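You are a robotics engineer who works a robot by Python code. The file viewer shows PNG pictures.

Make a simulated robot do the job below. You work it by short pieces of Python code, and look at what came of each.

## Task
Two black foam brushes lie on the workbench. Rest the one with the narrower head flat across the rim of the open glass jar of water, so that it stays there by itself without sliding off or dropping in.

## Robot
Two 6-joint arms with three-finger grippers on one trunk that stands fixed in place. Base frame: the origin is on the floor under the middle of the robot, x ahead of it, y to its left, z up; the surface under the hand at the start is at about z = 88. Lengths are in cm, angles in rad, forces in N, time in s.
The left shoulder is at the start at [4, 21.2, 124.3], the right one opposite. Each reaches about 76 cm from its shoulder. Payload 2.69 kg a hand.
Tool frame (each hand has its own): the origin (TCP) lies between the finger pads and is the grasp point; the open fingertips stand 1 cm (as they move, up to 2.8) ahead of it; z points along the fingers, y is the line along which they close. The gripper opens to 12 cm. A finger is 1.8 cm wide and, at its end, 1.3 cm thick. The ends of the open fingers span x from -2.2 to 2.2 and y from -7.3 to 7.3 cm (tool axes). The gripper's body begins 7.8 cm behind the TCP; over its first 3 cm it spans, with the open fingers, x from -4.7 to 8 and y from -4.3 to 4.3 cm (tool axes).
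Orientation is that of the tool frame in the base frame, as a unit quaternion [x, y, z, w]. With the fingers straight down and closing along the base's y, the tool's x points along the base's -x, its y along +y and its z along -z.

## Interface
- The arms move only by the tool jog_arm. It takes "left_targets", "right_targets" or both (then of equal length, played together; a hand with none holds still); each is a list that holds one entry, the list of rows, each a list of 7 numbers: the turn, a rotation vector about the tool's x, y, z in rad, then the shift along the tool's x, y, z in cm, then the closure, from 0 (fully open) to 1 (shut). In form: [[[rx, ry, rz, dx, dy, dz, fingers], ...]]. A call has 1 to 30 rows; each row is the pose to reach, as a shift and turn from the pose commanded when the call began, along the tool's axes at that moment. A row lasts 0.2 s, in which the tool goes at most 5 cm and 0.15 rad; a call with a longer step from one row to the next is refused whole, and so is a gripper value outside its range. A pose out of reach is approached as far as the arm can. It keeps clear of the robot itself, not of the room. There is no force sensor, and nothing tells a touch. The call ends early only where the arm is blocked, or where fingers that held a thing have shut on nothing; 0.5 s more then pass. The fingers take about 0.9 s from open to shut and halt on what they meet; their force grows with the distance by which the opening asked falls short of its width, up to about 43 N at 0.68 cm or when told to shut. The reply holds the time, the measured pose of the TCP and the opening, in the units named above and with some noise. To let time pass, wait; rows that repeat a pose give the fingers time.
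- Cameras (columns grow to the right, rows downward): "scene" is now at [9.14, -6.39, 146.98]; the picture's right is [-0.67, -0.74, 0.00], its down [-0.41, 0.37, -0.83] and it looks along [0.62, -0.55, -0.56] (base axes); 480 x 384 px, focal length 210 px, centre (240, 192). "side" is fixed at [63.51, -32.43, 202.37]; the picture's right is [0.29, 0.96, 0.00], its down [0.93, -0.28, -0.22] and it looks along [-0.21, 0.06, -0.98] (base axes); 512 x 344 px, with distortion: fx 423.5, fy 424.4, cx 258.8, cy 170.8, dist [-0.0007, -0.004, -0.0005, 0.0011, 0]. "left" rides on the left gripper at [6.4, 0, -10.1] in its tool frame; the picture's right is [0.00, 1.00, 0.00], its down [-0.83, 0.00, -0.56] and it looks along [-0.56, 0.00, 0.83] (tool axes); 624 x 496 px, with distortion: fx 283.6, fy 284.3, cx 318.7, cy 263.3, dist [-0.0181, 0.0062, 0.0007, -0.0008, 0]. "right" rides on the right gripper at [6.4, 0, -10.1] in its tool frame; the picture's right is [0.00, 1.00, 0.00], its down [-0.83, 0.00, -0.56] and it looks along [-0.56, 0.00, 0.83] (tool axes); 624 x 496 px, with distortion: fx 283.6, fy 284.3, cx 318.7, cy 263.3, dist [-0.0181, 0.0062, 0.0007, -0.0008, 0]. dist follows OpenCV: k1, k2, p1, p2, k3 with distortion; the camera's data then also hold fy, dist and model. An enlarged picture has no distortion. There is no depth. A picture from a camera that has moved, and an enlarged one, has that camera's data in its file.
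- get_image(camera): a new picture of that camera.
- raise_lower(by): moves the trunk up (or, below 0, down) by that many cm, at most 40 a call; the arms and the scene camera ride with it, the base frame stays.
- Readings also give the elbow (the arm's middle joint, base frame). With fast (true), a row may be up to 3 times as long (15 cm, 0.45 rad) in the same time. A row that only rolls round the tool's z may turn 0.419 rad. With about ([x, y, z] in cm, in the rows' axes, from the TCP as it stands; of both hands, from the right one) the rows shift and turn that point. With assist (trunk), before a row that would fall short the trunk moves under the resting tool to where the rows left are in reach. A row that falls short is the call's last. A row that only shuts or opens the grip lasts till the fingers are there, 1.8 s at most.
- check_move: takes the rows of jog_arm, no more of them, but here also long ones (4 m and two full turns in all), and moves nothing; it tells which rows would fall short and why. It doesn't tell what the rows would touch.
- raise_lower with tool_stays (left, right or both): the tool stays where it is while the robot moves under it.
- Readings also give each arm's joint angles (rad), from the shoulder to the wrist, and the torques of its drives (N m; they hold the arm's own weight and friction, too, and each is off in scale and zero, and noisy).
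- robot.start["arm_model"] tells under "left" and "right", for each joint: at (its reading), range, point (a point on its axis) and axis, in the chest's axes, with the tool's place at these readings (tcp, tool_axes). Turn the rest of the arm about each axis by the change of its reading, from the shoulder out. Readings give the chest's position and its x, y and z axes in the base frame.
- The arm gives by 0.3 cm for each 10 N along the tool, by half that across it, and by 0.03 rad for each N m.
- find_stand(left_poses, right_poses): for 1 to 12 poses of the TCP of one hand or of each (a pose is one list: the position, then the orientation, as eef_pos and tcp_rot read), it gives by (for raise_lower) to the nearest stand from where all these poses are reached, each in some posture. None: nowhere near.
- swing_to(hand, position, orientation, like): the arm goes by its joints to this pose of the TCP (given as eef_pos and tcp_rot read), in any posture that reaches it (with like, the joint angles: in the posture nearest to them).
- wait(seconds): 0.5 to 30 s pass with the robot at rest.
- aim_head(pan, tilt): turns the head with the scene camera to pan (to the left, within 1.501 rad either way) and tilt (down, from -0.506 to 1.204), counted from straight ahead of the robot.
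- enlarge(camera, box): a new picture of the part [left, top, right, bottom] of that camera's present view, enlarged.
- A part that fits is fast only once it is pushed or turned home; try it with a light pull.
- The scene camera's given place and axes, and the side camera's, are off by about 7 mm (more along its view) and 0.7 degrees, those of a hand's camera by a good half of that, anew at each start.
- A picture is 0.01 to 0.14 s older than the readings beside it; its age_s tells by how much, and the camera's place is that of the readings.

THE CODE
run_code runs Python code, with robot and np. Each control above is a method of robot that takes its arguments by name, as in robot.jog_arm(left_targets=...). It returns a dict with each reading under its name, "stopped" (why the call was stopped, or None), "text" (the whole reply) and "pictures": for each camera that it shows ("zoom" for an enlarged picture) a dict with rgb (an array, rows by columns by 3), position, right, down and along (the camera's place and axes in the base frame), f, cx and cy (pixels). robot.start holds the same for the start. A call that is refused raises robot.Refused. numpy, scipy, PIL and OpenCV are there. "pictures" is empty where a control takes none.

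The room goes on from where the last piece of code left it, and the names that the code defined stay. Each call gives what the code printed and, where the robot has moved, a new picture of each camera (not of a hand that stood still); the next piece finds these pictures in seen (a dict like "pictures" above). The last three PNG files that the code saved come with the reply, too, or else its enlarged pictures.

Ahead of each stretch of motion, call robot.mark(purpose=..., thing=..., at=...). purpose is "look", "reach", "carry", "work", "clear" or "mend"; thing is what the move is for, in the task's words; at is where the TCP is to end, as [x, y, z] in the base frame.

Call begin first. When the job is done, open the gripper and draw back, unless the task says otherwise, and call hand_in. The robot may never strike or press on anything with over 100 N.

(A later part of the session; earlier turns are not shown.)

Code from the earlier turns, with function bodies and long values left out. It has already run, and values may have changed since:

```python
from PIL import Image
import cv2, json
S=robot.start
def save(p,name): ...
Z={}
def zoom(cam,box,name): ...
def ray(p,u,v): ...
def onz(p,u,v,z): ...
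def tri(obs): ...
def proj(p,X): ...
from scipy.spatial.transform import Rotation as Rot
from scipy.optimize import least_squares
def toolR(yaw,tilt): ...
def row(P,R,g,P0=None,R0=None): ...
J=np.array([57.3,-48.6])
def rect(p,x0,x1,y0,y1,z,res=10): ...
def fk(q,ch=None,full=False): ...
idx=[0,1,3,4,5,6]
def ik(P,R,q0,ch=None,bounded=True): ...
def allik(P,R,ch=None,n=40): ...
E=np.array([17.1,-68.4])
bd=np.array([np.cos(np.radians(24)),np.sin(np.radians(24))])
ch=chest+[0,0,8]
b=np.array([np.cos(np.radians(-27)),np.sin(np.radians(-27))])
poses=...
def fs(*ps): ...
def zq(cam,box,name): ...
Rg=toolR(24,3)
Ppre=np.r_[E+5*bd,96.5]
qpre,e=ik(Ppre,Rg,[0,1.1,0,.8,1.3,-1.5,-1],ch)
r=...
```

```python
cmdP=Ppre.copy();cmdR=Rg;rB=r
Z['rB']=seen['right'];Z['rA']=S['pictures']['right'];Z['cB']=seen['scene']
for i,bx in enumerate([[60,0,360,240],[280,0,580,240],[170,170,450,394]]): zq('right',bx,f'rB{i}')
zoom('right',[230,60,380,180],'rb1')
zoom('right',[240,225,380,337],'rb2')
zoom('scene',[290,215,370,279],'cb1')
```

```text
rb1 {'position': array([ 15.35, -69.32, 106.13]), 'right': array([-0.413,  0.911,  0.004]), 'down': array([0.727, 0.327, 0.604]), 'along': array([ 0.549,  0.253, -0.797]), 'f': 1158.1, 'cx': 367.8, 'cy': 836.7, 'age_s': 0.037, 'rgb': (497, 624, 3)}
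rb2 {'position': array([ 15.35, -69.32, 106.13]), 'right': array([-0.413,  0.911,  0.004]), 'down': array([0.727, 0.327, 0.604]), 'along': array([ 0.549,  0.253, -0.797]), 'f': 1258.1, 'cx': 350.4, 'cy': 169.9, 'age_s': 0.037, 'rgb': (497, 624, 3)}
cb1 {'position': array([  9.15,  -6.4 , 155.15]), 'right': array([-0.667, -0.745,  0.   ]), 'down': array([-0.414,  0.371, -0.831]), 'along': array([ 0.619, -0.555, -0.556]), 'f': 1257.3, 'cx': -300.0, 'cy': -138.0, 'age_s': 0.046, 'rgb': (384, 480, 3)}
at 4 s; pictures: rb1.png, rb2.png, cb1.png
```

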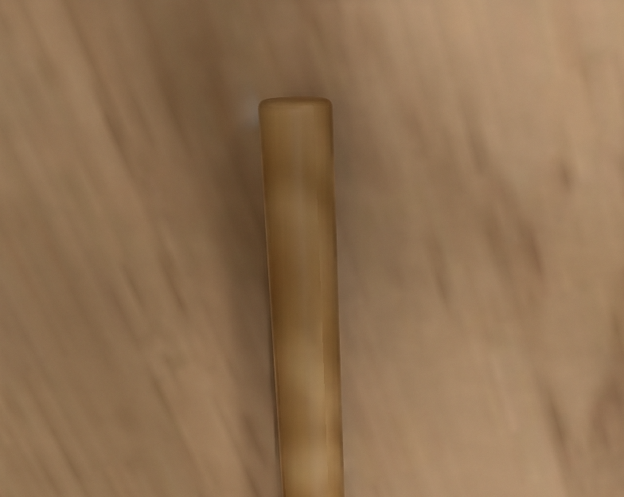

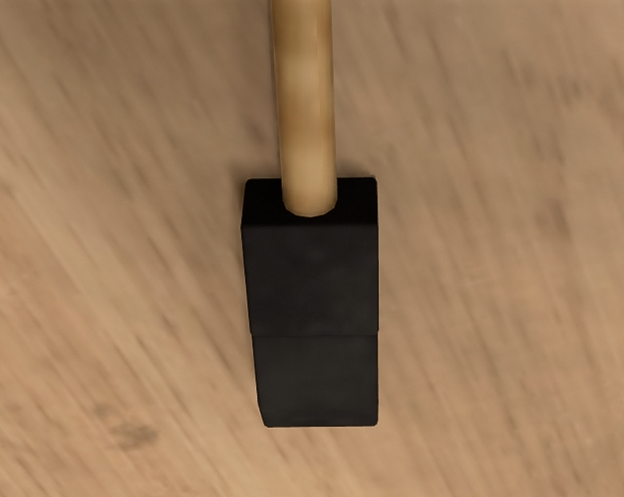

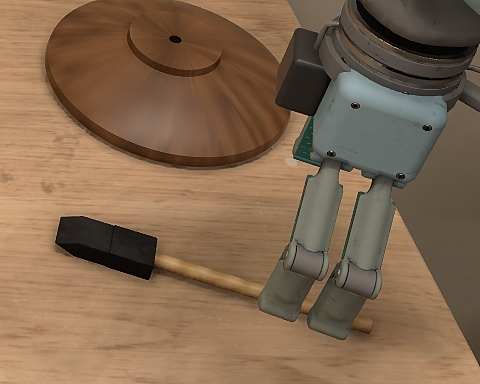

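```python
def rectm(p,x0,x1,y0,y1,z,res):
    xs=np.arange(x0,x1,1/res);ys=np.arange(y0,y1,1/res)
    X,Y=np.meshgrid(xs,ys,indexing='ij');W=np.c_[X.ravel(),Y.ravel(),np.full(X.size,z)]
    uv=proj(p,W).astype(np.float32);h,w=p['rgb'].shape[:2]
    ok=((uv[:,0]>2)&(uv[:,0]<w-2)&(uv[:,1]>2)&(uv[:,1]<h-2)&((W-p['position'])@p['along']>1)).reshape(X.shape)
    im=cv2.remap(np.asarray(p['rgb']).astype(np.uint8),uv[:,0].reshape(X.shape)-.5,uv[:,1].reshape(X.shape)-.5,cv2.INTER_LINEAR)
    g=np.log(im.astype(np.float32).mean(2)+5)
    hp=cv2.GaussianBlur(g,(0,0),1.2)-cv2.GaussianBlur(g,(0,0),6)
    f=im.astype(float);wood=(f[...,0]>110)&(f[...,0]-f[...,2]>28)&(np.abs(hp)<.12)&(f[...,2]>.5*f[...,0])
    return hp,ok&wood,im
def match(a,b,box=(5,75,-90,-20),z=88,res=10,H=20,Sr=14,step=20,thr=.62):
    A,ma,_=rectm(Z[a],*box,z,res);B,mb,_=rectm(Z[b],*box,z,res);out=[]
    for i in range(H+Sr,A.shape[0]-H-Sr,step):
        for j in range(H+Sr,A.shape[1]-H-Sr,step):
            if not ma[i-H:i+H+1,j-H:j+H+1].all() or not mb[i,j]: continue
            c=cv2.matchTemplate(B[i-H-Sr:i+H+Sr+1,j-H-Sr:j+H+Sr+1],A[i-H:i+H+1,j-H:j+H+1],cv2.TM_CCOEFF_NORMED)
            k,l=np.unravel_index(c.argmax(),c.shape)
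            if c.max()<thr or min(k,l)==0 or k==c.shape[0]-1 or l==c.shape[1]-1: continue
            ii,jj=i+k-Sr,j+l-Sr
            if not mb[ii-H:ii+H+1,jj-H:jj+H+1].all(): continue
            gk=np.array([c[k+1,l]-c[k-1,l],c[k,l+1]-c[k,l-1]])/2
            hx=(c[k+1,l+1]+c[k-1,l-1]-c[k+1,l-1]-c[k-1,l+1])/4
            Hs=np.array([[c[k+1,l]+c[k-1,l]-2*c[k,l],hx],[hx,c[k,l+1]+c[k,l-1]-2*c[k,l]]])
            d=-np.linalg.solve(Hs,gk)
            if np.abs(d).max()>1.5: continue
            Xa=np.array([box[0]+i/res,box[2]+j/res,z]);Xb=np.array([box[0]+(ii+d[0])/res,box[2]+(jj+d[1])/res,z])
            out.append((a,proj(Z[a],Xa)[0],b,proj(Z[b],Xb)[0],Xa,Xb-Xa,c.max()))
    return out
MM=[]
for a,bs in {'rB0':['rA0','r2','sA0','s2','c2'],'rB1':['rA0','r2','sA0','c2'],'rB2':['rA0','rA1','s1','c1'],'rA0':['s1','c1'],'rA1':['s1','c1'],'rA2':['sA2','c1'],'rA3':['sA3']}.items():
    for b_ in bs:
        m=match(a,b_);MM+=m
        if m: print(a,b_,len(m),np.mean([x[4] for x in m],0)[:2],np.median([x[5] for x in m],0)[:2],np.std([x[5] for x in m],0)[:2])
zoom('right',[90,200,210,296],'fL');zoom('right',[415,180,545,300],'fR')
```

```text
rB0 rA0 9 [ 22.844 -73.933] [-0.149  0.723] [0.045 0.029]
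rB0 r2 4 [ 23.9 -72.6] [-0.129  0.738] [0.033 0.03 ]
rB0 sA0 9 [ 22.844 -73.933] [0.206 0.57 ] [0.089 0.08 ]
rB0 s2 4 [ 22.9 -72.1] [0.215 0.657] [0.087 0.053]
rB0 c2 8 [ 22.65 -74.35] [0.796 0.175] [0.057 0.037]
rB2 rA0 9 [ 29.289 -59.267] [0.081 1.147] [0.113 0.196]
rB2 rA1 13 [ 34.246 -56.6  ] [0.2   1.204] [0.142 0.142]
rB2 s1 8 [ 33.15 -64.35] [0.919 1.045] [0.429 0.22 ]
rB2 c1 13 [ 32.554 -56.446] [1.022 0.88 ] [0.189 0.137]
rA0 s1 34 [ 26.165 -62.659] [0.422 0.21 ] [0.122 0.22 ]
rA0 c1 32 [ 26.025 -62.725] [ 0.886 -0.433] [0.046 0.102]
rA1 s1 43 [ 41.47  -57.298] [0.87  0.219] [0.236 0.243]
rA1 c1 40 [ 42.4  -57.75] [ 0.971 -0.272] [0.113 0.088]
rA2 sA2 47 [ 37.081 -33.621] [0.72  0.877] [0.155 0.204]
rA2 c1 71 [ 36.118 -40.91 ] [ 0.764 -0.215] [0.096 0.064]
rA3 sA3 28 [ 53.257 -45.1  ] [1.199 0.418] [0.094 0.334]
fL {'position': array([ 15.35, -69.32, 106.13]), 'right': array([-0.413,  0.911,  0.004]), 'down': array([0.727, 0.327, 0.604]), 'along': array([ 0.549,  0.253, -0.797]), 'f': 1455.0, 'cx': 1182.8, 'cy': 328.1, 'age_s': 0.037, 'rgb': (497, 624, 3)}
fR {'position': array([ 15.35, -69.32, 106.13]), 'right': array([-0.413,  0.911,  0.004]), 'down': array([0.727, 0.327, 0.604]), 'along': array([ 0.549,  0.253, -0.797]), 'f': 1163.1, 'cx': -356.1, 'cy': 345.4, 'age_s': 0.037, 'rgb': (497, 624, 3)}
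at 4 s; pictures: fL.png, fR.png
```

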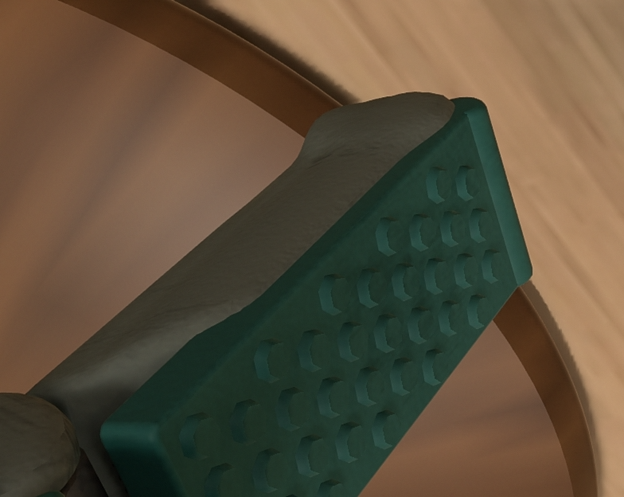

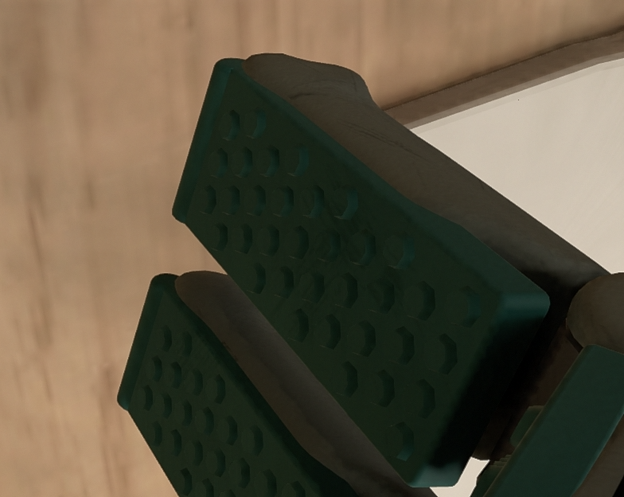

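```python
def Rc(p): 
    return Rot.from_matrix(np.c_[p['right'],p['down'],p['along']]).as_matrix()
def corr(p,e):
    R=Rc(p);R2=R@Rot.from_rotvec(e[:3]).as_matrix();q=dict(p)
    q['position']=np.array(p['position'])+R@e[3:];q['right'],q['down'],q['along']=R2.T;return q
def camof(n): return {'r':0,'f':0,'s':1,'c':2}[n[0]]
def intool(p,r):
    Rt=Rot.from_quat(r['right_tcp_rot']).as_matrix();q=dict(p)
    q['position']=Rt.T@(np.array(p['position'])-r['right_eef_pos'])
    for k in('right','down','along'): q[k]=Rt.T@p[k]
    return q
for p,rr in((Z['rA'],S),(Z['rB'],rB)):
    t=intool(p,rr);print([t[k] for k in('position','right','down','along')])
TC={k:(intool(Z['rA'],S)[k]+intool(Z['rB'],rB)[k])/2 for k in('position','right','down','along')}
def tcam(n): q=dict(Z[n]);q.update(TC);return q
FP=[('fL',484,102,0,1,-6),('fL',532,277,0,-1,-6),('fR',217,62,1.3,1,6),('fR',173,214,1.3,-1,6),('fR',153,277,-1.3,1,6),('fR',118,403,-1.3,-1,6)]
for n,u,v,x,sg,y in FP:
    o,d=ray(tcam(n),u,v);print(o+d*(y-o[1])/d[1])
def vkey(n): return tuple(np.round(Z[n]['position']/1.0)) if camof(n)==0 else None
def BA(MM,usef=True):
    names=sorted({m[0] for m in MM}|{m[2] for m in MM});vs=[];vi={}
    for n in names:
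        if camof(n)==0:
            k=[i for i,v in enumerate(vs) if np.linalg.norm(v-Z[n]['position'])<.4]
            if not k: vs.append(Z[n]['position']);k=[len(vs)-1]
            vi[n]=k[0]
    def cams(x): return {n:corr(Z[n],x[6*camof(n):6*camof(n)+6]+(x[21+6*vi[n]:27+6*vi[n]] if n in vi else 0)) for n in names}
    groups={}
    for m in MM: groups.setdefault((m[0],m[2]),[]).append(np.r_[m[1],m[3]])
    groups={k:np.array(v) for k,v in groups.items()}
    def onzv(p,uv,z):
        d=p['along']+np.outer((uv[:,0]-p['cx'])/p['f'],p['right'])+np.outer((uv[:,1]-p['cy'])/p['f'],p['down'])
        return (p['position']+d*((z-p['position'][2])/d[:,2:]))[:,:2]
    def f(x):
        C=cams(x);res=[((onzv(C[a],g[:,:2],x[18])-onzv(C[b],g[:,2:],x[18]))/.06).ravel() for (a,b),g in groups.items()]
        res=[np.sign(r)*np.sqrt(2*(np.sqrt(1+r*r)-1)) for r in res]
        res+=[x[:3]/.007,x[3:6]/.4,x[6:9]/.012,x[9:12]/[.7,.7,1.2],x[12:15]/.012,x[15:18]/[.7,.7,1.2],[(x[19]-.8)/.1,(x[20]-.97)/.06]]
        for i in range(len(vs)): res+=[x[21+6*i:24+6*i]/.002,x[24+6*i:27+6*i]/.06]
        if usef:
            for n,u,v,x0,sg,y in FP: res.append((proj(corr(tcam(n),x[:6]),[x0+sg*x[19],y,x[20]])[0]-[u,v])/5)
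        return np.concatenate(res)
    x0=np.zeros(21+6*len(vs));x0[18:21]=88,.8,1
    s=least_squares(f,x0,x_scale='jac');sd=np.sqrt(np.diag(np.linalg.inv(s.jac.T@s.jac)))
    print('cost',s.cost,len(s.fun));print('hand',s.x[:6],sd[:6]);print('side',s.x[6:12]);print('scene',s.x[12:18]);print('table',s.x[18:21],sd[18:21]);print(s.x[21:])
    return s.x,vs
x,vs=BA(MM,False);X,VS=BA(MM,True)
def C(n):
    e=X[6*camof(n):6*camof(n)+6].copy()
    if camof(n)==0:
        for i,v in enumerate(VS):
            if np.linalg.norm(v-Z[n]['position'])<.4: e+=X[21+6*i:27+6*i]
    return corr(Z[n],e)
def tric(obs): return tri([(C(n),u,v) for n,u,v in obs])
print('handle end',tric([('s2',120,32),('r2',124,39),('c2',412,239),('rb1',295,100)]))
print('head top A',tric([('s2',248,224),('r2',331,360),('c2',184,150),('rb2',241,226)]))
print('head top B',tric([('s2',286,194),('r2',371,338),('c2',180,178),('rb2',379,224)]))
print('head bot B',tric([('r2',385,334),('c2',175,194),('rb2',377,177)]))
print('line A',tric([('s2',280,263),('r2',373,414),('c2',138,138),('rb2',250,334)]))
print('line B',tric([('s2',319,232),('r2',411,394),('c2',134,165),('rb2',379,333)]))
print('tip A',tric([('s2',327,315),('r2',428,471),('c2',80,131),('rb2',265,427)]))
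print('tip B',tric([('s2',363,284),('r2',462,453),('c2',76,155),('rb2',377,425)]))
print('rim',tric([('s3',235,172),('r3',285,359),('c3',229,143)]))
```

```text
[array([  6.46,  -0.07, -10.19]), array([ 0.006,  1.   , -0.003]), array([-0.832,  0.004, -0.556]), array([-0.555,  0.006,  0.831])]
[array([  6.383,  -0.101, -10.155]), array([0.004, 1.   , 0.001]), array([-0.832,  0.004, -0.555]), array([-0.555,  0.002,  0.832])]
[ 1.109 -6.     1.211]
[-0.623 -6.     1.179]
[2.123 6.    1.697]
[0.327 6.    1.701]
[-0.53   6.     1.743]
[-2.366  6.     1.713]
cost 50.13551103831355 776
hand [-0.007 -0.002 -0.006  0.304  0.051 -0.3  ] [0.002 0.003 0.003 0.268 0.296 0.312]
side [ 0.002 -0.006 -0.006 -0.026  0.276  1.211]
scene [ 0.004  0.001  0.003 -0.021  0.472 -1.063]
table [87.578  0.8    0.97 ] [0.358 0.1   0.06 ]
[ 0.    -0.001 -0.     0.018 -0.     0.036 -0.001  0.001 -0.    -0.011  0.002 -0.043]
cost 51.10170103742948 788
hand [-0.007 -0.002 -0.006  0.182  0.23  -0.366] [0.002 0.002 0.002 0.038 0.044 0.066]
side [ 0.002 -0.006 -0.006 -0.119  0.364  1.106]
scene [ 0.004  0.     0.003  0.002  0.254 -0.978]
table [87.769  0.887  0.974] [0.114 0.023 0.059]
[ 0.    -0.001 -0.001  0.025  0.001  0.049 -0.001  0.001 -0.    -0.012 -0.002 -0.056]
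handle end (array([ 17.14, -69.39,  88.26]), [0.03, 0.03, 0.01, 0.01])
head top A (array([ 29.37, -64.84,  89.22]), [0.02, 0.05, 0.04, 0.03])
head top B (array([ 28.35, -62.62,  89.18]), [0.03, 0.04, 0.04, 0.02])
head bot B (array([ 28.38, -62.63,  87.79]), [0.03, 0.0, 0.03])
line A (array([ 31.84, -63.67,  89.22]), [0.04, 0.03, 0.04, 0.03])
line B (array([ 30.81, -61.45,  89.24]), [0.01, 0.04, 0.02, 0.02])
tip A (array([ 34.92, -62.15,  88.56]), [0.0, 0.06, 0.05, 0.03])
tip B (array([ 33.88, -60.05,  88.65]), [0.03, 0.04, 0.03, 0.05])
rim (array([ 57.34, -48.65,  98.6 ]), [0.07, 0.05, 0.04])
at 4 s; pictures: none, as the robot has not moved
```

```python
E=np.array([17.14,-69.39]);yawB=25.8;bd=np.array([np.cos(np.radians(yawB)),np.sin(np.radians(yawB))])
cmdG=0.
from scipy.spatial.transform import Slerp
def go(way,check=True):
    global cmdP,cmdR,cmdG
    rows=[row(P,R,g) for P,R,g in way]
    if check:
        t=robot.check_move(right_targets=[rows])['text']
        if 'every row is in reach' not in t: print('NOT MOVED',t);return None
    r=robot.jog_arm(right_targets=[rows])
    cmdP,cmdR,cmdG=np.array(way[-1][0],float),way[-1][1],way[-1][2]
    print('stopped',r['stopped'],'cmd',cmdP,'meas',r['right_eef_pos'],'rot err',(cmdR.inv()*Rot.from_quat(r['right_tcp_rot'])).as_rotvec(),'w',r['right_width'],'q',r['right_joint angles'],'tq',r['right_joint torques'],r['chest position'])
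    return r
def line(P,R,g,n):
    sl=Slerp([0,1],Rot.concatenate([cmdR,R]));out=[]
    for i in range(1,n+1):
        t=i/n;s=t*t*(3-2*t);out.append((cmdP+(np.array(P)-cmdP)*s,sl(s),cmdG+(g-cmdG)*t))
    return out
Rg=toolR(yawB,2.5)
P1=np.r_[E+2.5*bd,92.8]
robot.mark(purpose='reach',thing='foam brush with the narrower head',at=[float(P1[0]),float(P1[1]),90.8])
r=go(line(P1,Rg,.78,5));rC=r
if r:
    for i,bx in enumerate([[0,0,300,240],[320,0,620,240],[20,170,300,394],[340,170,620,394]]): zq('right',bx,f'rC{i}')
    zoom('right',[230,130,400,290],'rc1');zoom('scene',[310,235,380,291],'cc1');zoom('side',[50,110,150,190],'sc1')
```

```text
stopped None cmd [ 19.391 -68.302  92.8  ] meas [19.36, -68.31, 92.72] rot err [-0.004 -0.     0.005] w 2.65 q [0.079, 1.197, 0.0, 0.557, 1.346, -1.299, -1.422] tq [2.72, 16.44, -0.33, 1.29, 0.12, -0.05, -0.05] [-0.08, -0.04, 132.42]
rc1 {'position': array([ 13.07, -71.41, 102.73]), 'right': array([-0.436,  0.9  ,  0.003]), 'down': array([0.726, 0.35 , 0.592]), 'along': array([ 0.532,  0.261, -0.806]), 'f': 877.3, 'cx': 323.0, 'cy': 414.0, 'age_s': 0.042, 'rgb': (497, 624, 3)}
cc1 {'position': array([  9.14,  -6.41, 155.14]), 'right': array([-0.667, -0.745,  0.   ]), 'down': array([-0.414,  0.371, -0.831]), 'along': array([ 0.619, -0.555, -0.556]), 'f': 1437.0, 'cx': -480.0, 'cy': -294.9, 'age_s': 0.018, 'rgb': (384, 480, 3)}
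sc1 {'position': array([ 63.51, -32.43, 202.37]), 'right': array([0.289, 0.957, 0.   ]), 'down': array([ 0.934, -0.282, -0.219]), 'along': array([-0.21 ,  0.063, -0.976]), 'f': 1831.0, 'cx': 943.6, 'cy': 262.5, 'age_s': 0.101, 'rgb': (346, 512, 3)}
at 5 s; pictures: scene, right, side, rc1.png, cc1.png, sc1.png
```

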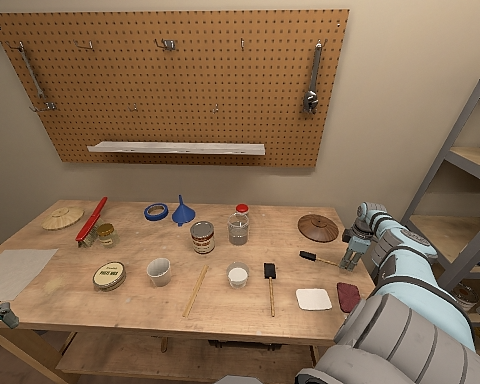

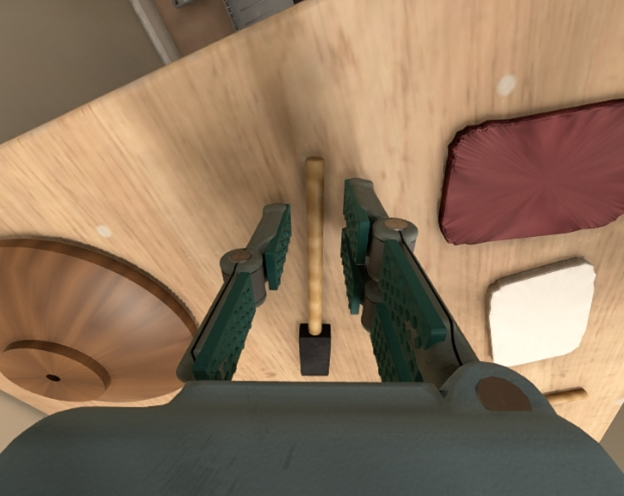

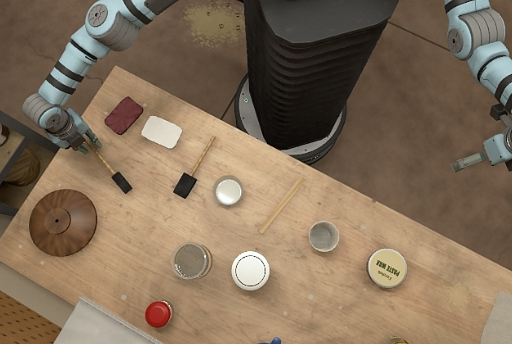

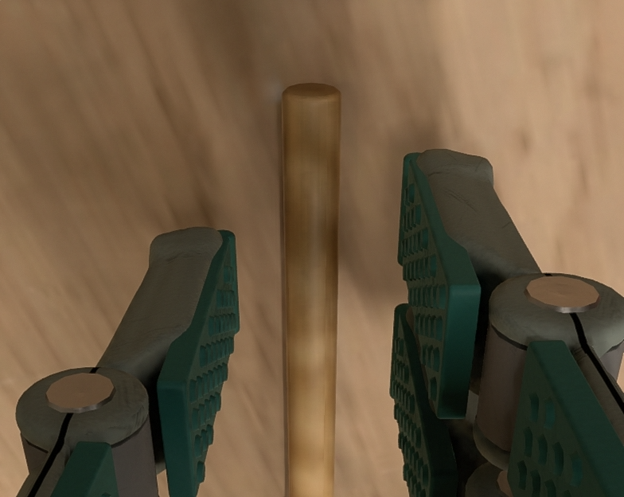

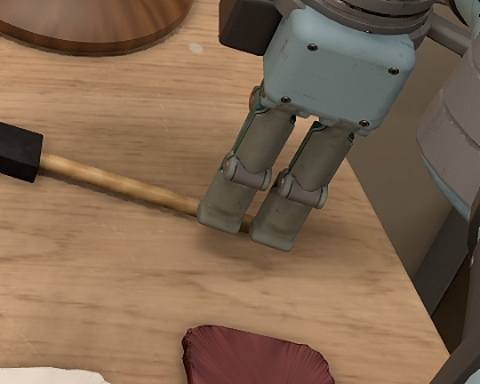

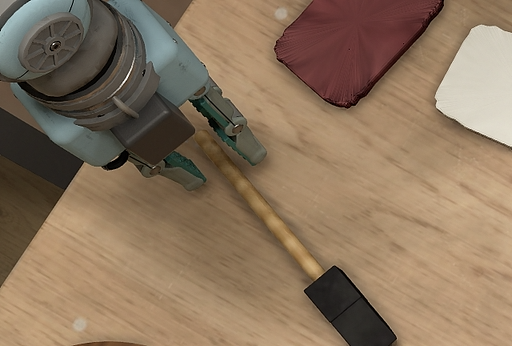

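```python
for a,bs in {'rC0':['rB0','rA0','sA0','c2'],'rC1':['rB1','rA0','sA0'],'rC2':['rB0','rA0'],'rC3':['rB1','rA0']}.items():
    for b_ in bs:
        m=match(a,b_,H=16,step=14);MM+=m
        if m: print(a,b_,len(m),np.median([x[5] for x in m],0)[:2])
X,VS=BA(MM,True)
t=corr(tcam('rc1'),X[:6])
for u,v,x in[(233,232,.89),(240,331,-.89),(405,155,2.19),(398,262,.41),(396,306,-.41),(390,394,-2.19)]:
    o,d=ray(t,u,v);print(o+d*(x-o[0])/d[0])
print('handle end',tric([('s2',120,32),('r2',124,39),('c2',412,239),('rb1',295,100),('rc1',311,91)]))
print('handle',onz(C('rc1'),311,91,88.3),onz(C('rc1'),310,490,88.45))
print('finger outer tip',tric([('rc1',490,162),('cc1',291,251)]))
# rim fit
rim={'s3':[(135,172),(235,71),(335,172),(235,273),(164,101),(306,243),(164,243),(306,101)],'r3':[(154,338),(416,378),(297,451),(275,268)],'c3':[(164,142),(294,143),(229,104),(229,183)]}
def f(x): return np.array([np.linalg.norm(onz(C(n),u,v,x[2])[:2]-x[:2])-x[3] for n,ps in rim.items() for u,v in ps])
s=least_squares(f,[57.3,-48.6,98.6,4.3]);print(s.x,s.fun);RIM=s.x
ims=[]
for n in rim:
    im=cv2.resize(np.ascontiguousarray(Z[n]['rgb']).astype(np.uint8),None,fx=2,fy=2,interpolation=cv2.INTER_CUBIC)
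    a=np.linspace(0,2*np.pi,48)
    for rr,col in((RIM[3],(255,0,0)),(RIM[3]-.3,(0,0,255))):
        for u,v in proj(C(n),np.c_[RIM[0]+rr*np.cos(a),RIM[1]+rr*np.sin(a),0*a+RIM[2]]): cv2.circle(im,(int(2*u),int(2*v)),2,col,-1)
    Image.fromarray(im).save(n+'o.png')
```

```text
rC0 rB0 3 [0.206 0.137]
rC0 rA0 3 [0.06  0.889]
rC0 sA0 7 [0.385 0.605]
rC0 c2 6 [1.007 0.253]
rC1 sA0 1 [0.011 1.194]
rC2 rB0 2 [0.295 0.218]
rC2 rA0 2 [0.212 0.9  ]
cost 58.32046923016587 842
hand [-0.007 -0.002 -0.006  0.182  0.227 -0.366] [0.002 0.002 0.002 0.037 0.044 0.066]
side [ 0.002 -0.006 -0.005 -0.136  0.398  1.02 ]
scene [ 0.004  0.001  0.003 -0.026  0.253 -1.006]
table [87.731  0.887  0.974] [0.098 0.023 0.059]
[ 0.001 -0.002 -0.001  0.018  0.001  0.031 -0.     0.001 -0.    -0.034 -0.052 -0.086 -0.001  0.001  0.     0.022  0.052  0.049]
[ 0.89  -1.365  2.804]
[-0.89  -1.324  2.731]
[2.19  1.337 2.751]
[0.41  1.333 2.768]
[-0.41   1.347  2.791]
[-2.19   1.337  2.788]
handle end (array([ 17.09, -69.44,  88.23]), [0.03, 0.03, 0.01, 0.01, 0.01])
handle [ 17.08  -69.459  88.3  ] [ 24.931 -65.718  88.45 ]
finger outer tip (array([ 16.3 , -66.8 ,  90.24]), [0.01, 0.01])
[ 57.327 -48.649  98.756   4.22 ] [-0.006 -0.019  0.082 -0.007  0.052  0.12  -0.096 -0.042  0.02  -0.052 -0.029 -0.013 -0.077  0.017  0.041  0.008]
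at 5 s; pictures: s3o.png, r3o.png, c3o.png
```

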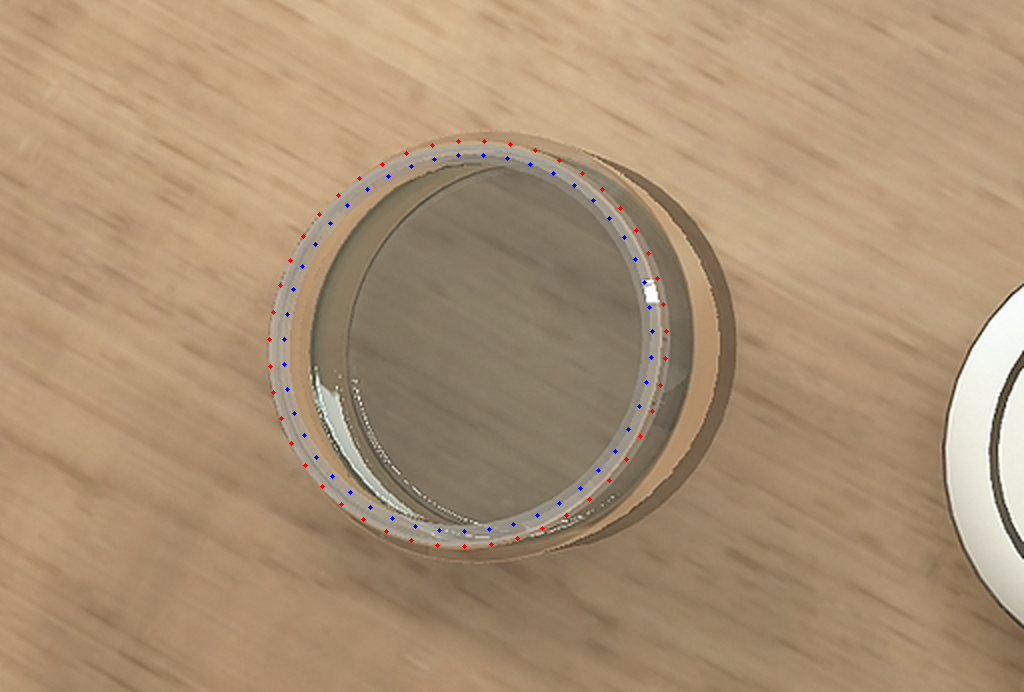

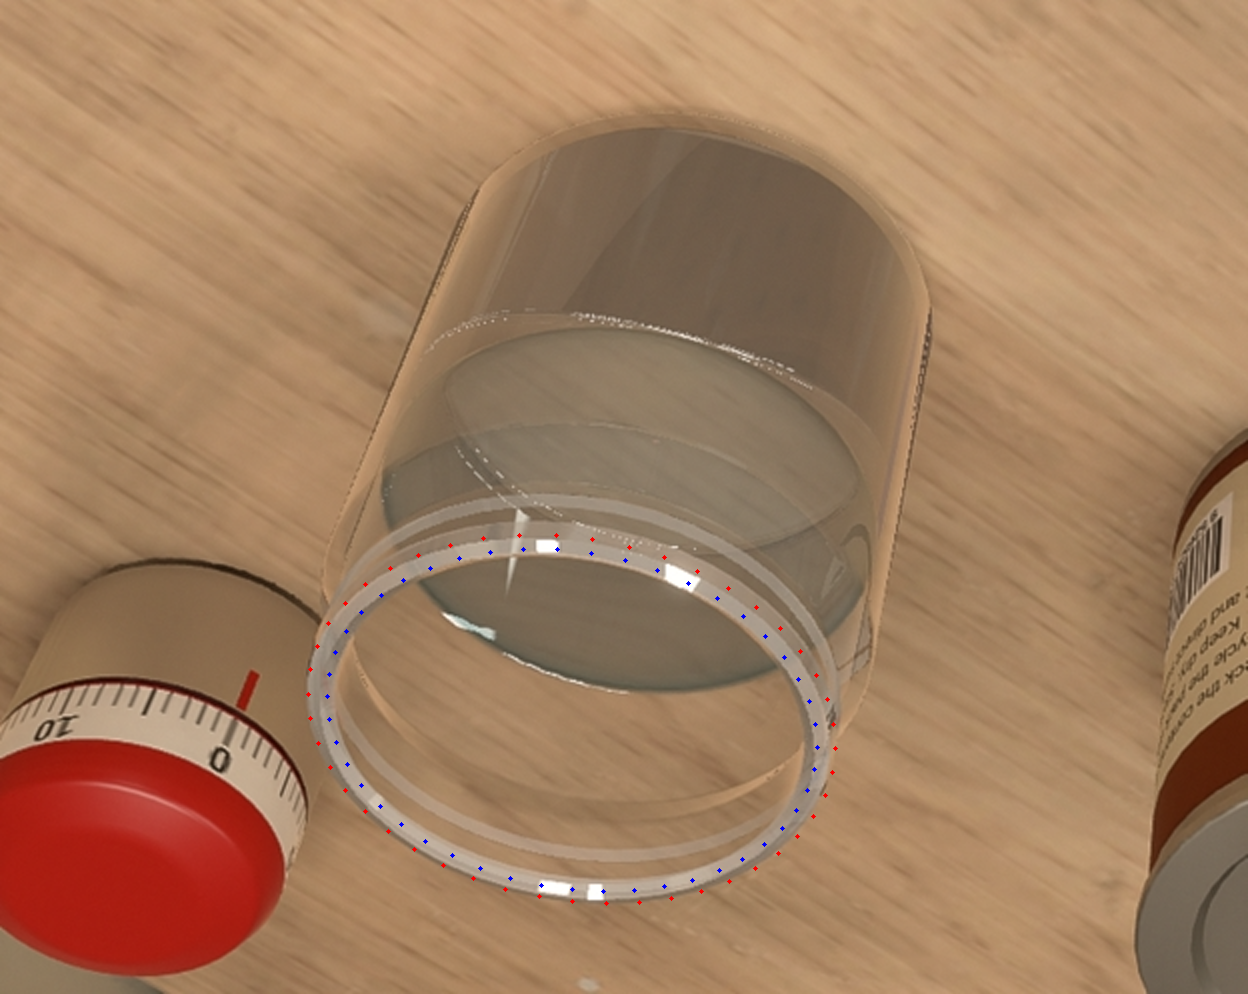

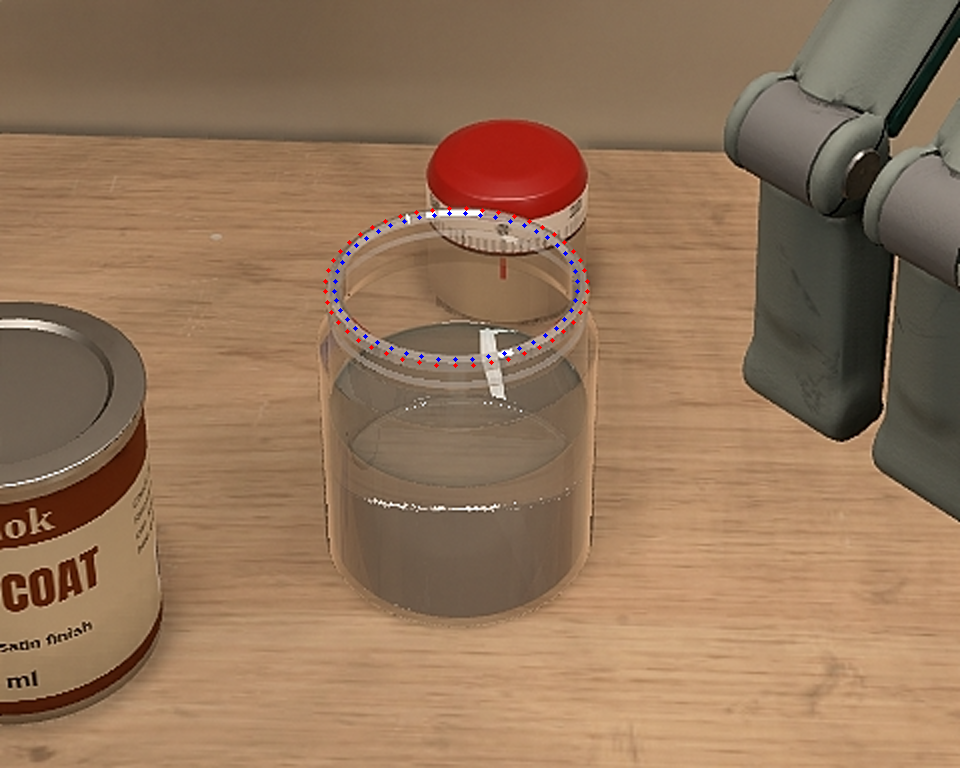

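```python
Pg=np.array([19.36,-68.34,90.8])
robot.mark(purpose='reach',thing='foam brush with the narrower head',at=[float(a) for a in Pg])
way=line(Pg,Rg,.82,3)+[(Pg,Rg,1.0)]
r=go(way);rD=r
if r:
    zoom('right',[230,130,400,290],'rd1');zoom('right',[250,290,390,402],'rd2');zoom('scene',[295,230,375,294],'cd1')
```

```text
stopped None cmd [ 19.36 -68.34  90.8 ] meas [19.4, -68.35, 90.86] rot err [-0.     0.     0.005] w 1.0 q [0.265, 1.126, 0.0, 0.372, 1.19, -1.271, -1.534] tq [3.28, 15.45, -0.26, 1.95, 0.03, -0.12, -0.04] [-0.07, -0.04, 132.42]
rd1 {'position': array([ 13.15, -71.42, 100.71]), 'right': array([-0.436,  0.9  , -0.002]), 'down': array([0.725, 0.353, 0.591]), 'along': array([ 0.533,  0.256, -0.807]), 'f': 877.3, 'cx': 323.0, 'cy': 414.0, 'age_s': 0.023, 'rgb': (497, 624, 3)}
rd2 {'position': array([ 13.15, -71.42, 100.71]), 'right': array([-0.436,  0.9  , -0.002]), 'down': array([0.725, 0.353, 0.591]), 'along': array([ 0.533,  0.256, -0.807]), 'f': 1254.2, 'cx': 305.6, 'cy': -118.1, 'age_s': 0.023, 'rgb': (497, 624, 3)}
cd1 {'position': array([  9.14,  -6.41, 155.14]), 'right': array([-0.667, -0.745,  0.   ]), 'down': array([-0.414,  0.371, -0.831]), 'along': array([ 0.619, -0.555, -0.556]), 'f': 1257.3, 'cx': -330.0, 'cy': -228.0, 'age_s': 0.032, 'rgb': (384, 480, 3)}
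at 7 s; pictures: scene, right, side, rd1.png, rd2.png, cd1.png
```

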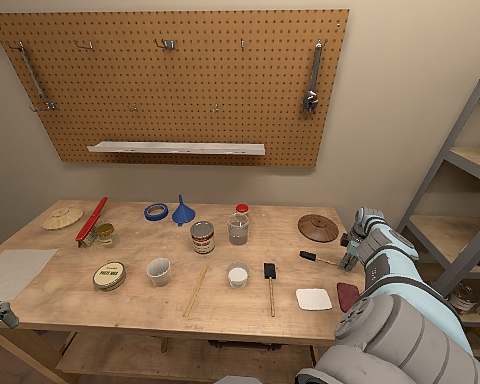

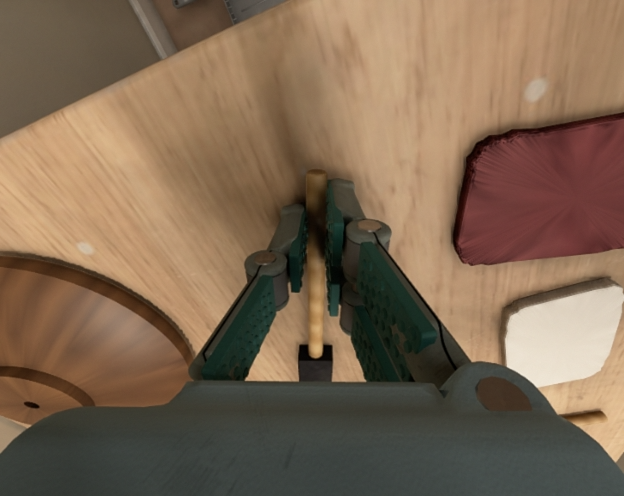

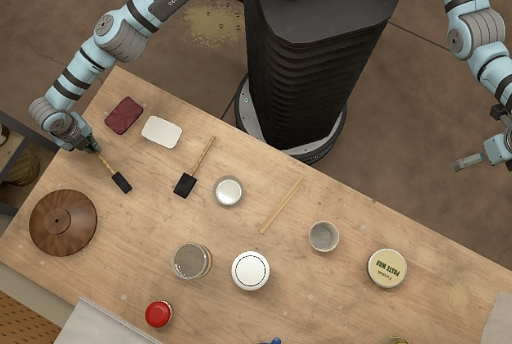

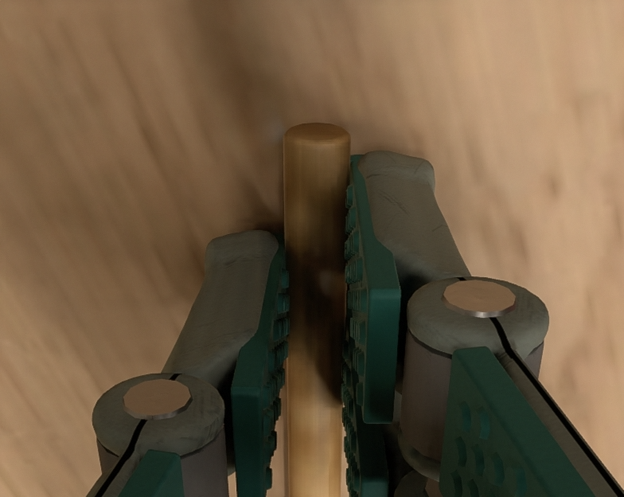

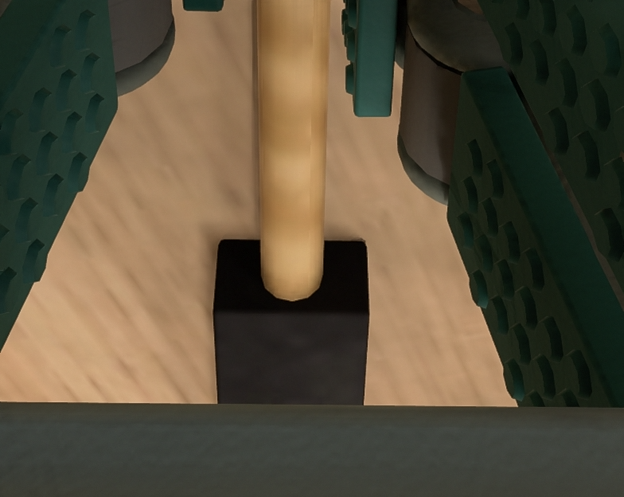

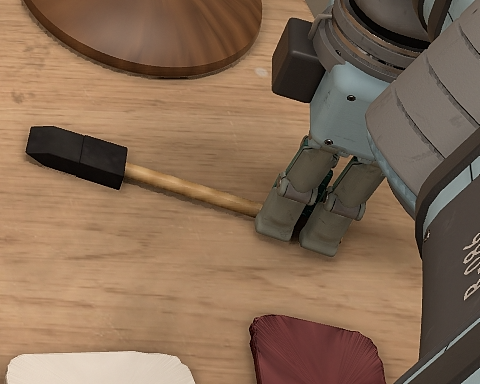

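```python
ch=np.array([0,0,132.35])
A_=tric([('rd2',213,312),('cd1',128,148)]);B_=tric([('rd2',369,313),('cd1',124,177)]);print(A_,B_,tric([('rd2',366,241),('cd1',119,189)]))
Rm=Rot.from_quat(rD['right_tcp_rot']);Pm=np.array(rD['right_eef_pos'])
E3=np.array([17.09,-69.44,88.26]);H3=(A_[0]+B_[0])/2-[0,0,.71]
Et,Ht=Rg.inv().apply(E3-Pg),Rg.inv().apply(H3-Pg);print(Et,Ht)
ut=(Ht-Et)/np.linalg.norm(Ht-Et)
Rp=toolR(-27,3.0)
Pp=np.array([57.33,-48.65,98.8+.62])-Rp.apply(Et+9.6*ut);print('place',Pp,Rp.apply(ut))
Pa=Pp+[0,0,1.6]
ctrl=np.array([Pg,Pg+[.3,.3,7],[29,-63,108],[45,-50,108.5],Pa+[-.5,0,2.5],Pa])
from math import comb
def bez(c,t): n=len(c)-1;return sum(comb(n,i)*t**i*(1-t)**(n-i)*c[i] for i in range(n+1))
N=20;way=[];q=np.array(rD['right_joint angles'])
for i in range(1,N+1):
    t=i/N;s=.5*t+.5*t*t*(3-2*t);w=np.clip((s-.12)/.82,0,1);w=w*w*(3-2*w)
    P=bez(ctrl,s);R=toolR(yawB+(-27-yawB)*w,2.5+.5*w);way.append((P,R,1.))
    q,e=ik(P,R,q,ch);print(i,P,q[idx].round(2),round(e,2),'tip',(P+R.apply(Et+19.2*ut)).round(1))
print(robot.check_move(right_targets=[[row(*w) for w in way]+[row(Pp,Rp,1)]])['text'])
```

```text
(array([ 29.39, -64.99,  89.16]), [0.04, 0.04]) (array([ 28.32, -62.74,  89.14]), [0.04, 0.04]) (array([ 28.37, -62.76,  87.78]), [0.02, 0.02])
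[ 2.631 -0.002  2.428] [-10.383  -0.104   2.816]
place [ 51.041 -45.359 101.765] [ 0.887 -0.461  0.023]
1 [ 19.476 -68.258  91.825] [ 0.17  1.16  0.48  1.26 -1.29 -1.47] 0.0 tip [ 34.6 -61.1  89.6]
2 [ 19.819 -68.043  93.139] [ 0.05  1.21  0.6   1.36 -1.3  -1.39] 0.0 tip [ 34.9 -60.9  90.9]
3 [ 20.485 -67.629  94.704] [-0.05  1.26  0.72  1.45 -1.3  -1.3 ] 0.0 tip [ 35.6 -60.5  92.4]
4 [ 21.557 -66.953  96.456] [-0.13  1.33  0.82  1.52 -1.29 -1.21] 0.0 tip [ 36.7 -59.9  94.2]
5 [ 23.083 -65.962  98.306] [-0.19  1.39  0.92  1.58 -1.29 -1.1 ] 0.0 tip [ 38.3 -59.2  96. ]
6 [ 25.072 -64.633 100.15 ] [-0.16  1.42  1.01  1.56 -1.33 -0.96] 0.0 tip [ 40.6 -58.6  97.9]
7 [ 27.487 -62.97  101.88 ] [-0.01  1.38  1.09  1.43 -1.44 -0.8 ] 0.0 tip [ 43.4 -57.9  99.6]
8 [ 30.246 -61.018 103.401] [ 0.21  1.28  1.14  1.25 -1.6  -0.65] 0.0 tip [ 46.5 -57.3 101.2]
9 [ 33.23  -58.855 104.638] [ 0.41  1.16  1.17  1.07 -1.75 -0.51] 0.0 tip [ 49.8 -56.6 102.4]
10 [ 36.294 -56.584 105.547] [ 0.57  1.04  1.17  0.89 -1.87 -0.4 ] 0.0 tip [ 53.  -56.1 103.3]
11 [ 39.287 -54.324 106.114] [ 0.7   0.92  1.15  0.74 -1.93 -0.29] 0.0 tip [ 55.9 -55.6 103.9]
12 [ 42.066 -52.192 106.36 ] [ 0.8   0.81  1.1   0.6  -1.96 -0.2 ] 0.0 tip [ 58.5 -55.1 104.2]
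13 [ 44.519 -50.289 106.325] [ 0.88  0.72  1.04  0.48 -1.96 -0.12] 0.0 tip [ 60.6 -54.7 104.2]
14 [ 46.567 -48.688 106.072] [ 0.95  0.64  0.96  0.39 -1.93 -0.05] 0.0 tip [ 62.3 -54.3 103.9]
15 [ 48.178 -47.429 105.666] [ 1.    0.59  0.89  0.33 -1.89  0.01] 0.0 tip [ 63.5 -54.  103.5]
16 [ 49.364 -46.512 105.175] [ 1.03  0.55  0.81  0.28 -1.85  0.05] 0.0 tip [ 64.4 -53.7 103. ]
17 [ 50.168 -45.906 104.658] [ 1.06  0.52  0.75  0.25 -1.81  0.07] 0.0 tip [ 65.  -53.5 102.5]
18 [ 50.663 -45.558 104.162] [ 1.08  0.5   0.71  0.23 -1.78  0.08] 0.0 tip [ 65.5 -53.3 102. ]
19 [ 50.927 -45.398 103.724] [ 1.09  0.5   0.67  0.23 -1.75  0.08] 0.0 tip [ 65.7 -53.1 101.6]
20 [ 51.041 -45.359 103.365] [ 1.09  0.49  0.65  0.22 -1.73  0.07] 0.0 tip [ 65.8 -53.1 101.2]
every row is in reach
at 7 s; pictures: scene, side
```

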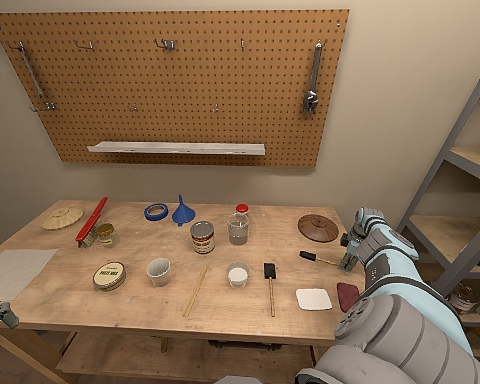

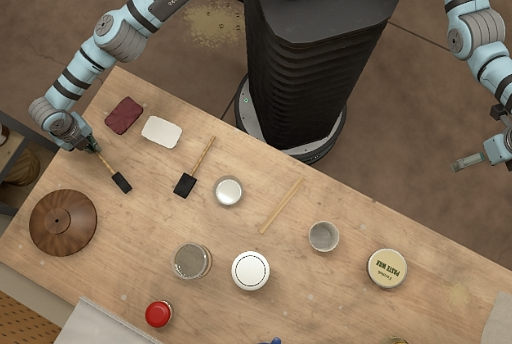

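```python
robot.mark(purpose='carry',thing='foam brush with the narrower head',at=[float(a) for a in Pp])
r=go(way);rE=r
if r:
    for i,bx in enumerate([[0,0,300,240],[320,0,620,240],[20,170,300,394],[340,170,620,394]]): zq('right',bx,f'rE{i}')
    zq('right',[230,130,400,290],'re0');zq('right',[250,290,390,402],'re2')
    zoom('right',[205,230,425,405],'re1');zoom('scene',[195,185,285,257],'ce1');zoom('side',[125,215,255,305],'se1')
```

```text
stopped None cmd [ 51.041 -45.359 103.365] meas [51.01, -45.35, 103.27] rot err [ 0.003 -0.002 -0.005] w 1.0 q [1.08, 0.494, 0.0, 0.668, 0.222, -1.74, 0.075] tq [13.15, 4.27, -0.37, 5.06, 0.1, -0.05, -0.03] [-0.05, -0.02, 132.42]
re1 {'position': array([ 44.69, -42.23, 113.16]), 'right': array([ 0.446,  0.895, -0.004]), 'down': array([ 0.717, -0.354,  0.6  ]), 'along': array([ 0.536, -0.271, -0.8  ]), 'f': 799.9, 'cx': 322.0, 'cy': 94.9, 'age_s': 0.017, 'rgb': (497, 624, 3)}
ce1 {'position': array([  9.17,  -6.4 , 155.14]), 'right': array([-0.667, -0.745,  0.   ]), 'down': array([-0.414,  0.371, -0.831]), 'along': array([ 0.619, -0.555, -0.556]), 'f': 1117.6, 'cx': 240.0, 'cy': 37.3, 'age_s': 0.026, 'rgb': (384, 480, 3)}
se1 {'position': array([ 63.51, -32.43, 202.37]), 'right': array([0.289, 0.957, 0.   ]), 'down': array([ 0.934, -0.282, -0.219]), 'along': array([-0.21 ,  0.063, -0.976]), 'f': 1626.4, 'cx': 520.7, 'cy': -169.6, 'age_s': 0.11, 'rgb': (346, 512, 3)}
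at 11 s; pictures: scene, right, side, re1.png, ce1.png, se1.png
```

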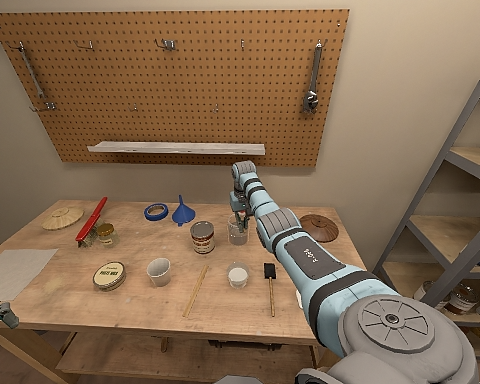

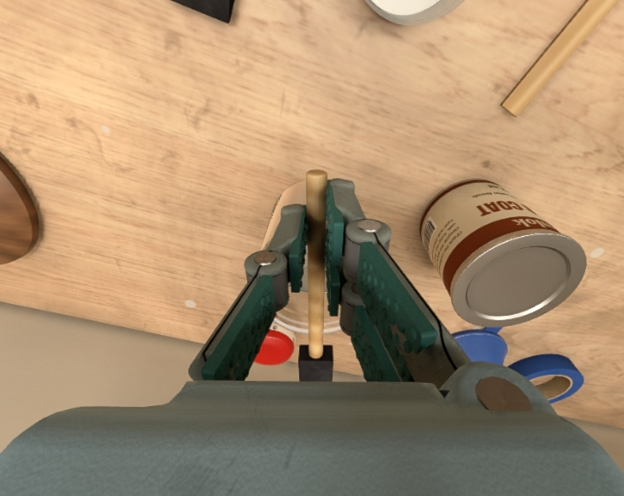

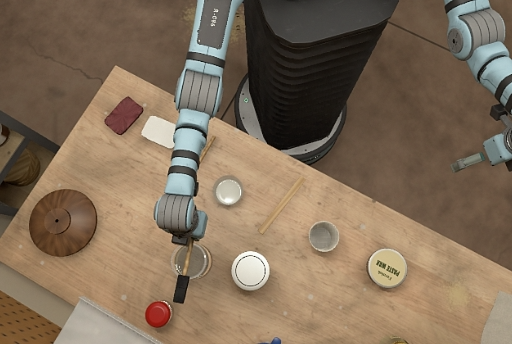

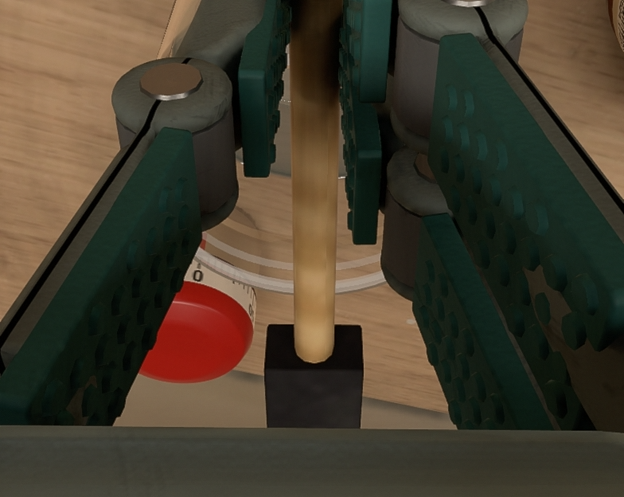

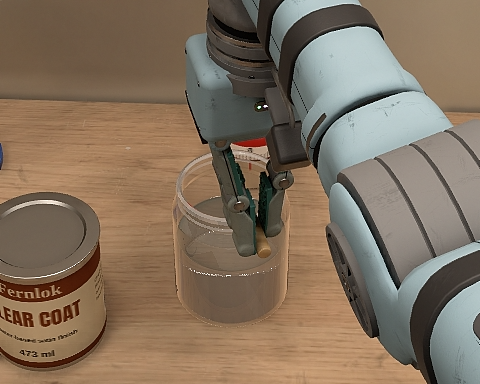

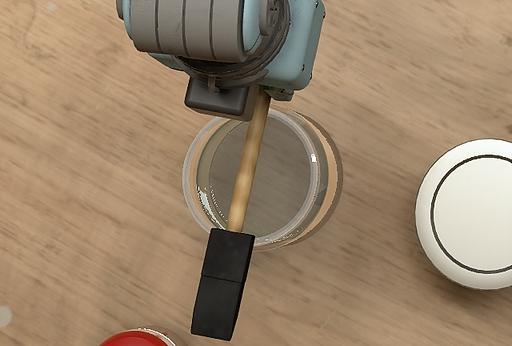

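```python
for a,bs in {'rE0':['rA1','rA3','s1','c1'],'rE1':['rA2','rA3','sA2'],'rE2':['rA1','sA1']}.items():
    for b_ in bs:
        m=match(a,b_,Sr=18);MM+=m
        if m: print(a,b_,len(m),np.median([x[5] for x in m],0)[:2])
X,VS=BA(MM,True)
rim['re1']=[(196,265),(240,286),(285,294),(340,294),(383,282)]
s=least_squares(f,[57.3,-48.6,98.6,4.3]);print(s.x,s.fun);RIM=s.x
A_=tric([('re1',264,369),('se1',211,228)]);B_=tric([('re1',364,370),('se1',249,235)]);print(A_,B_)
En=tri([(C('ce1'),264,252),(C('re0'),318,135)]);print(En)
H=(A_[0]+B_[0])/2-[0,0,.71];u=(H-En[0])/np.linalg.norm(H-En[0]);d=RIM[:3]-En[0]
print('u',u,'s centre',d@u,'lateral',np.cross(u,d)[2],'gap near',(En[0]+5.4*u)[2]-.53-RIM[2],'gap far',H[2]-.71-RIM[2])
zq('side',[160,238,230,308],'se2')
for n in('re1','se2'):
    im=cv2.resize(np.ascontiguousarray(Z[n]['rgb']).astype(np.uint8),None,fx=2,fy=2,interpolation=cv2.INTER_CUBIC)
    a=np.linspace(0,2*np.pi,48)
    for rr,col in((RIM[3],(255,0,0)),(RIM[3]-.33,(0,0,255))):
        for uu,v in proj(C(n),np.c_[RIM[0]+rr*np.cos(a),RIM[1]+rr*np.sin(a),0*a+RIM[2]]): cv2.circle(im,(int(2*uu),int(2*v)),2,col,-1)
    for uu,v in proj(C(n),np.array([En[0]+k*u for k in range(14)]+[A_[0],B_[0]])): cv2.circle(im,(int(2*uu),int(2*v)),2,(0,255,0),-1)
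    Image.fromarray(im).save(n+'o.png')
Image.fromarray(np.hstack([Z['re0']['rgb'],Z['re2']['rgb']]).astype(np.uint8)).save('inhand.png')
```

```text
rE0 rA1 17 [-0.632  0.053]
rE0 rA3 19 [-0.623  0.074]
rE0 s1 39 [0.318 0.155]
rE0 c1 28 [ 0.324 -0.205]
rE1 rA3 20 [-0.594  0.158]
rE1 sA2 12 [0.57  0.838]
rE2 rA1 6 [-0.598  0.018]
rE2 sA1 48 [ 0.58 -0.33]
cost 219.20542928261654 1226
hand [-0.007 -0.003 -0.006  0.192  0.227 -0.363] [0.001 0.002 0.002 0.033 0.043 0.066]
side [ 0.002 -0.006 -0.005 -0.183  0.285  1.127]
scene [ 0.004  0.001  0.003  0.026  0.225 -0.957]
table [87.804  0.887  0.975] [0.088 0.023 0.059]
[ 0.001 -0.001 -0.    -0.012 -0.008  0.02  -0.001  0.001  0.    -0.022 -0.035 -0.118 -0.001  0.001 -0.     0.034  0.07   0.037  0.001 -0.001 -0.001  0.018
 -0.024  0.059]
[ 57.247 -48.685  98.838   4.221] [-0.039 -0.028  0.101 -0.013  0.025  0.131 -0.121 -0.031 -0.012 -0.037 -0.05  -0.011 -0.061 -0.016  0.001  0.029  0.129  0.112  0.008 -0.009 -0.109]
(array([ 59.75, -51.2 , 101.81]), [0.02, 0.02]) (array([ 60.8 , -49.04, 101.85]), [0.1, 0.1])
(array([ 48.71, -44.19, 100.95]), [0.02, 0.02])
u [ 0.89  -0.456  0.013] s centre 9.619225902038893 lateral -0.1051290365840507 gap near 1.6526929174694658 gap far 1.572065626554945
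at 11 s; pictures: re1o.png, se2o.png, inhand.png
```

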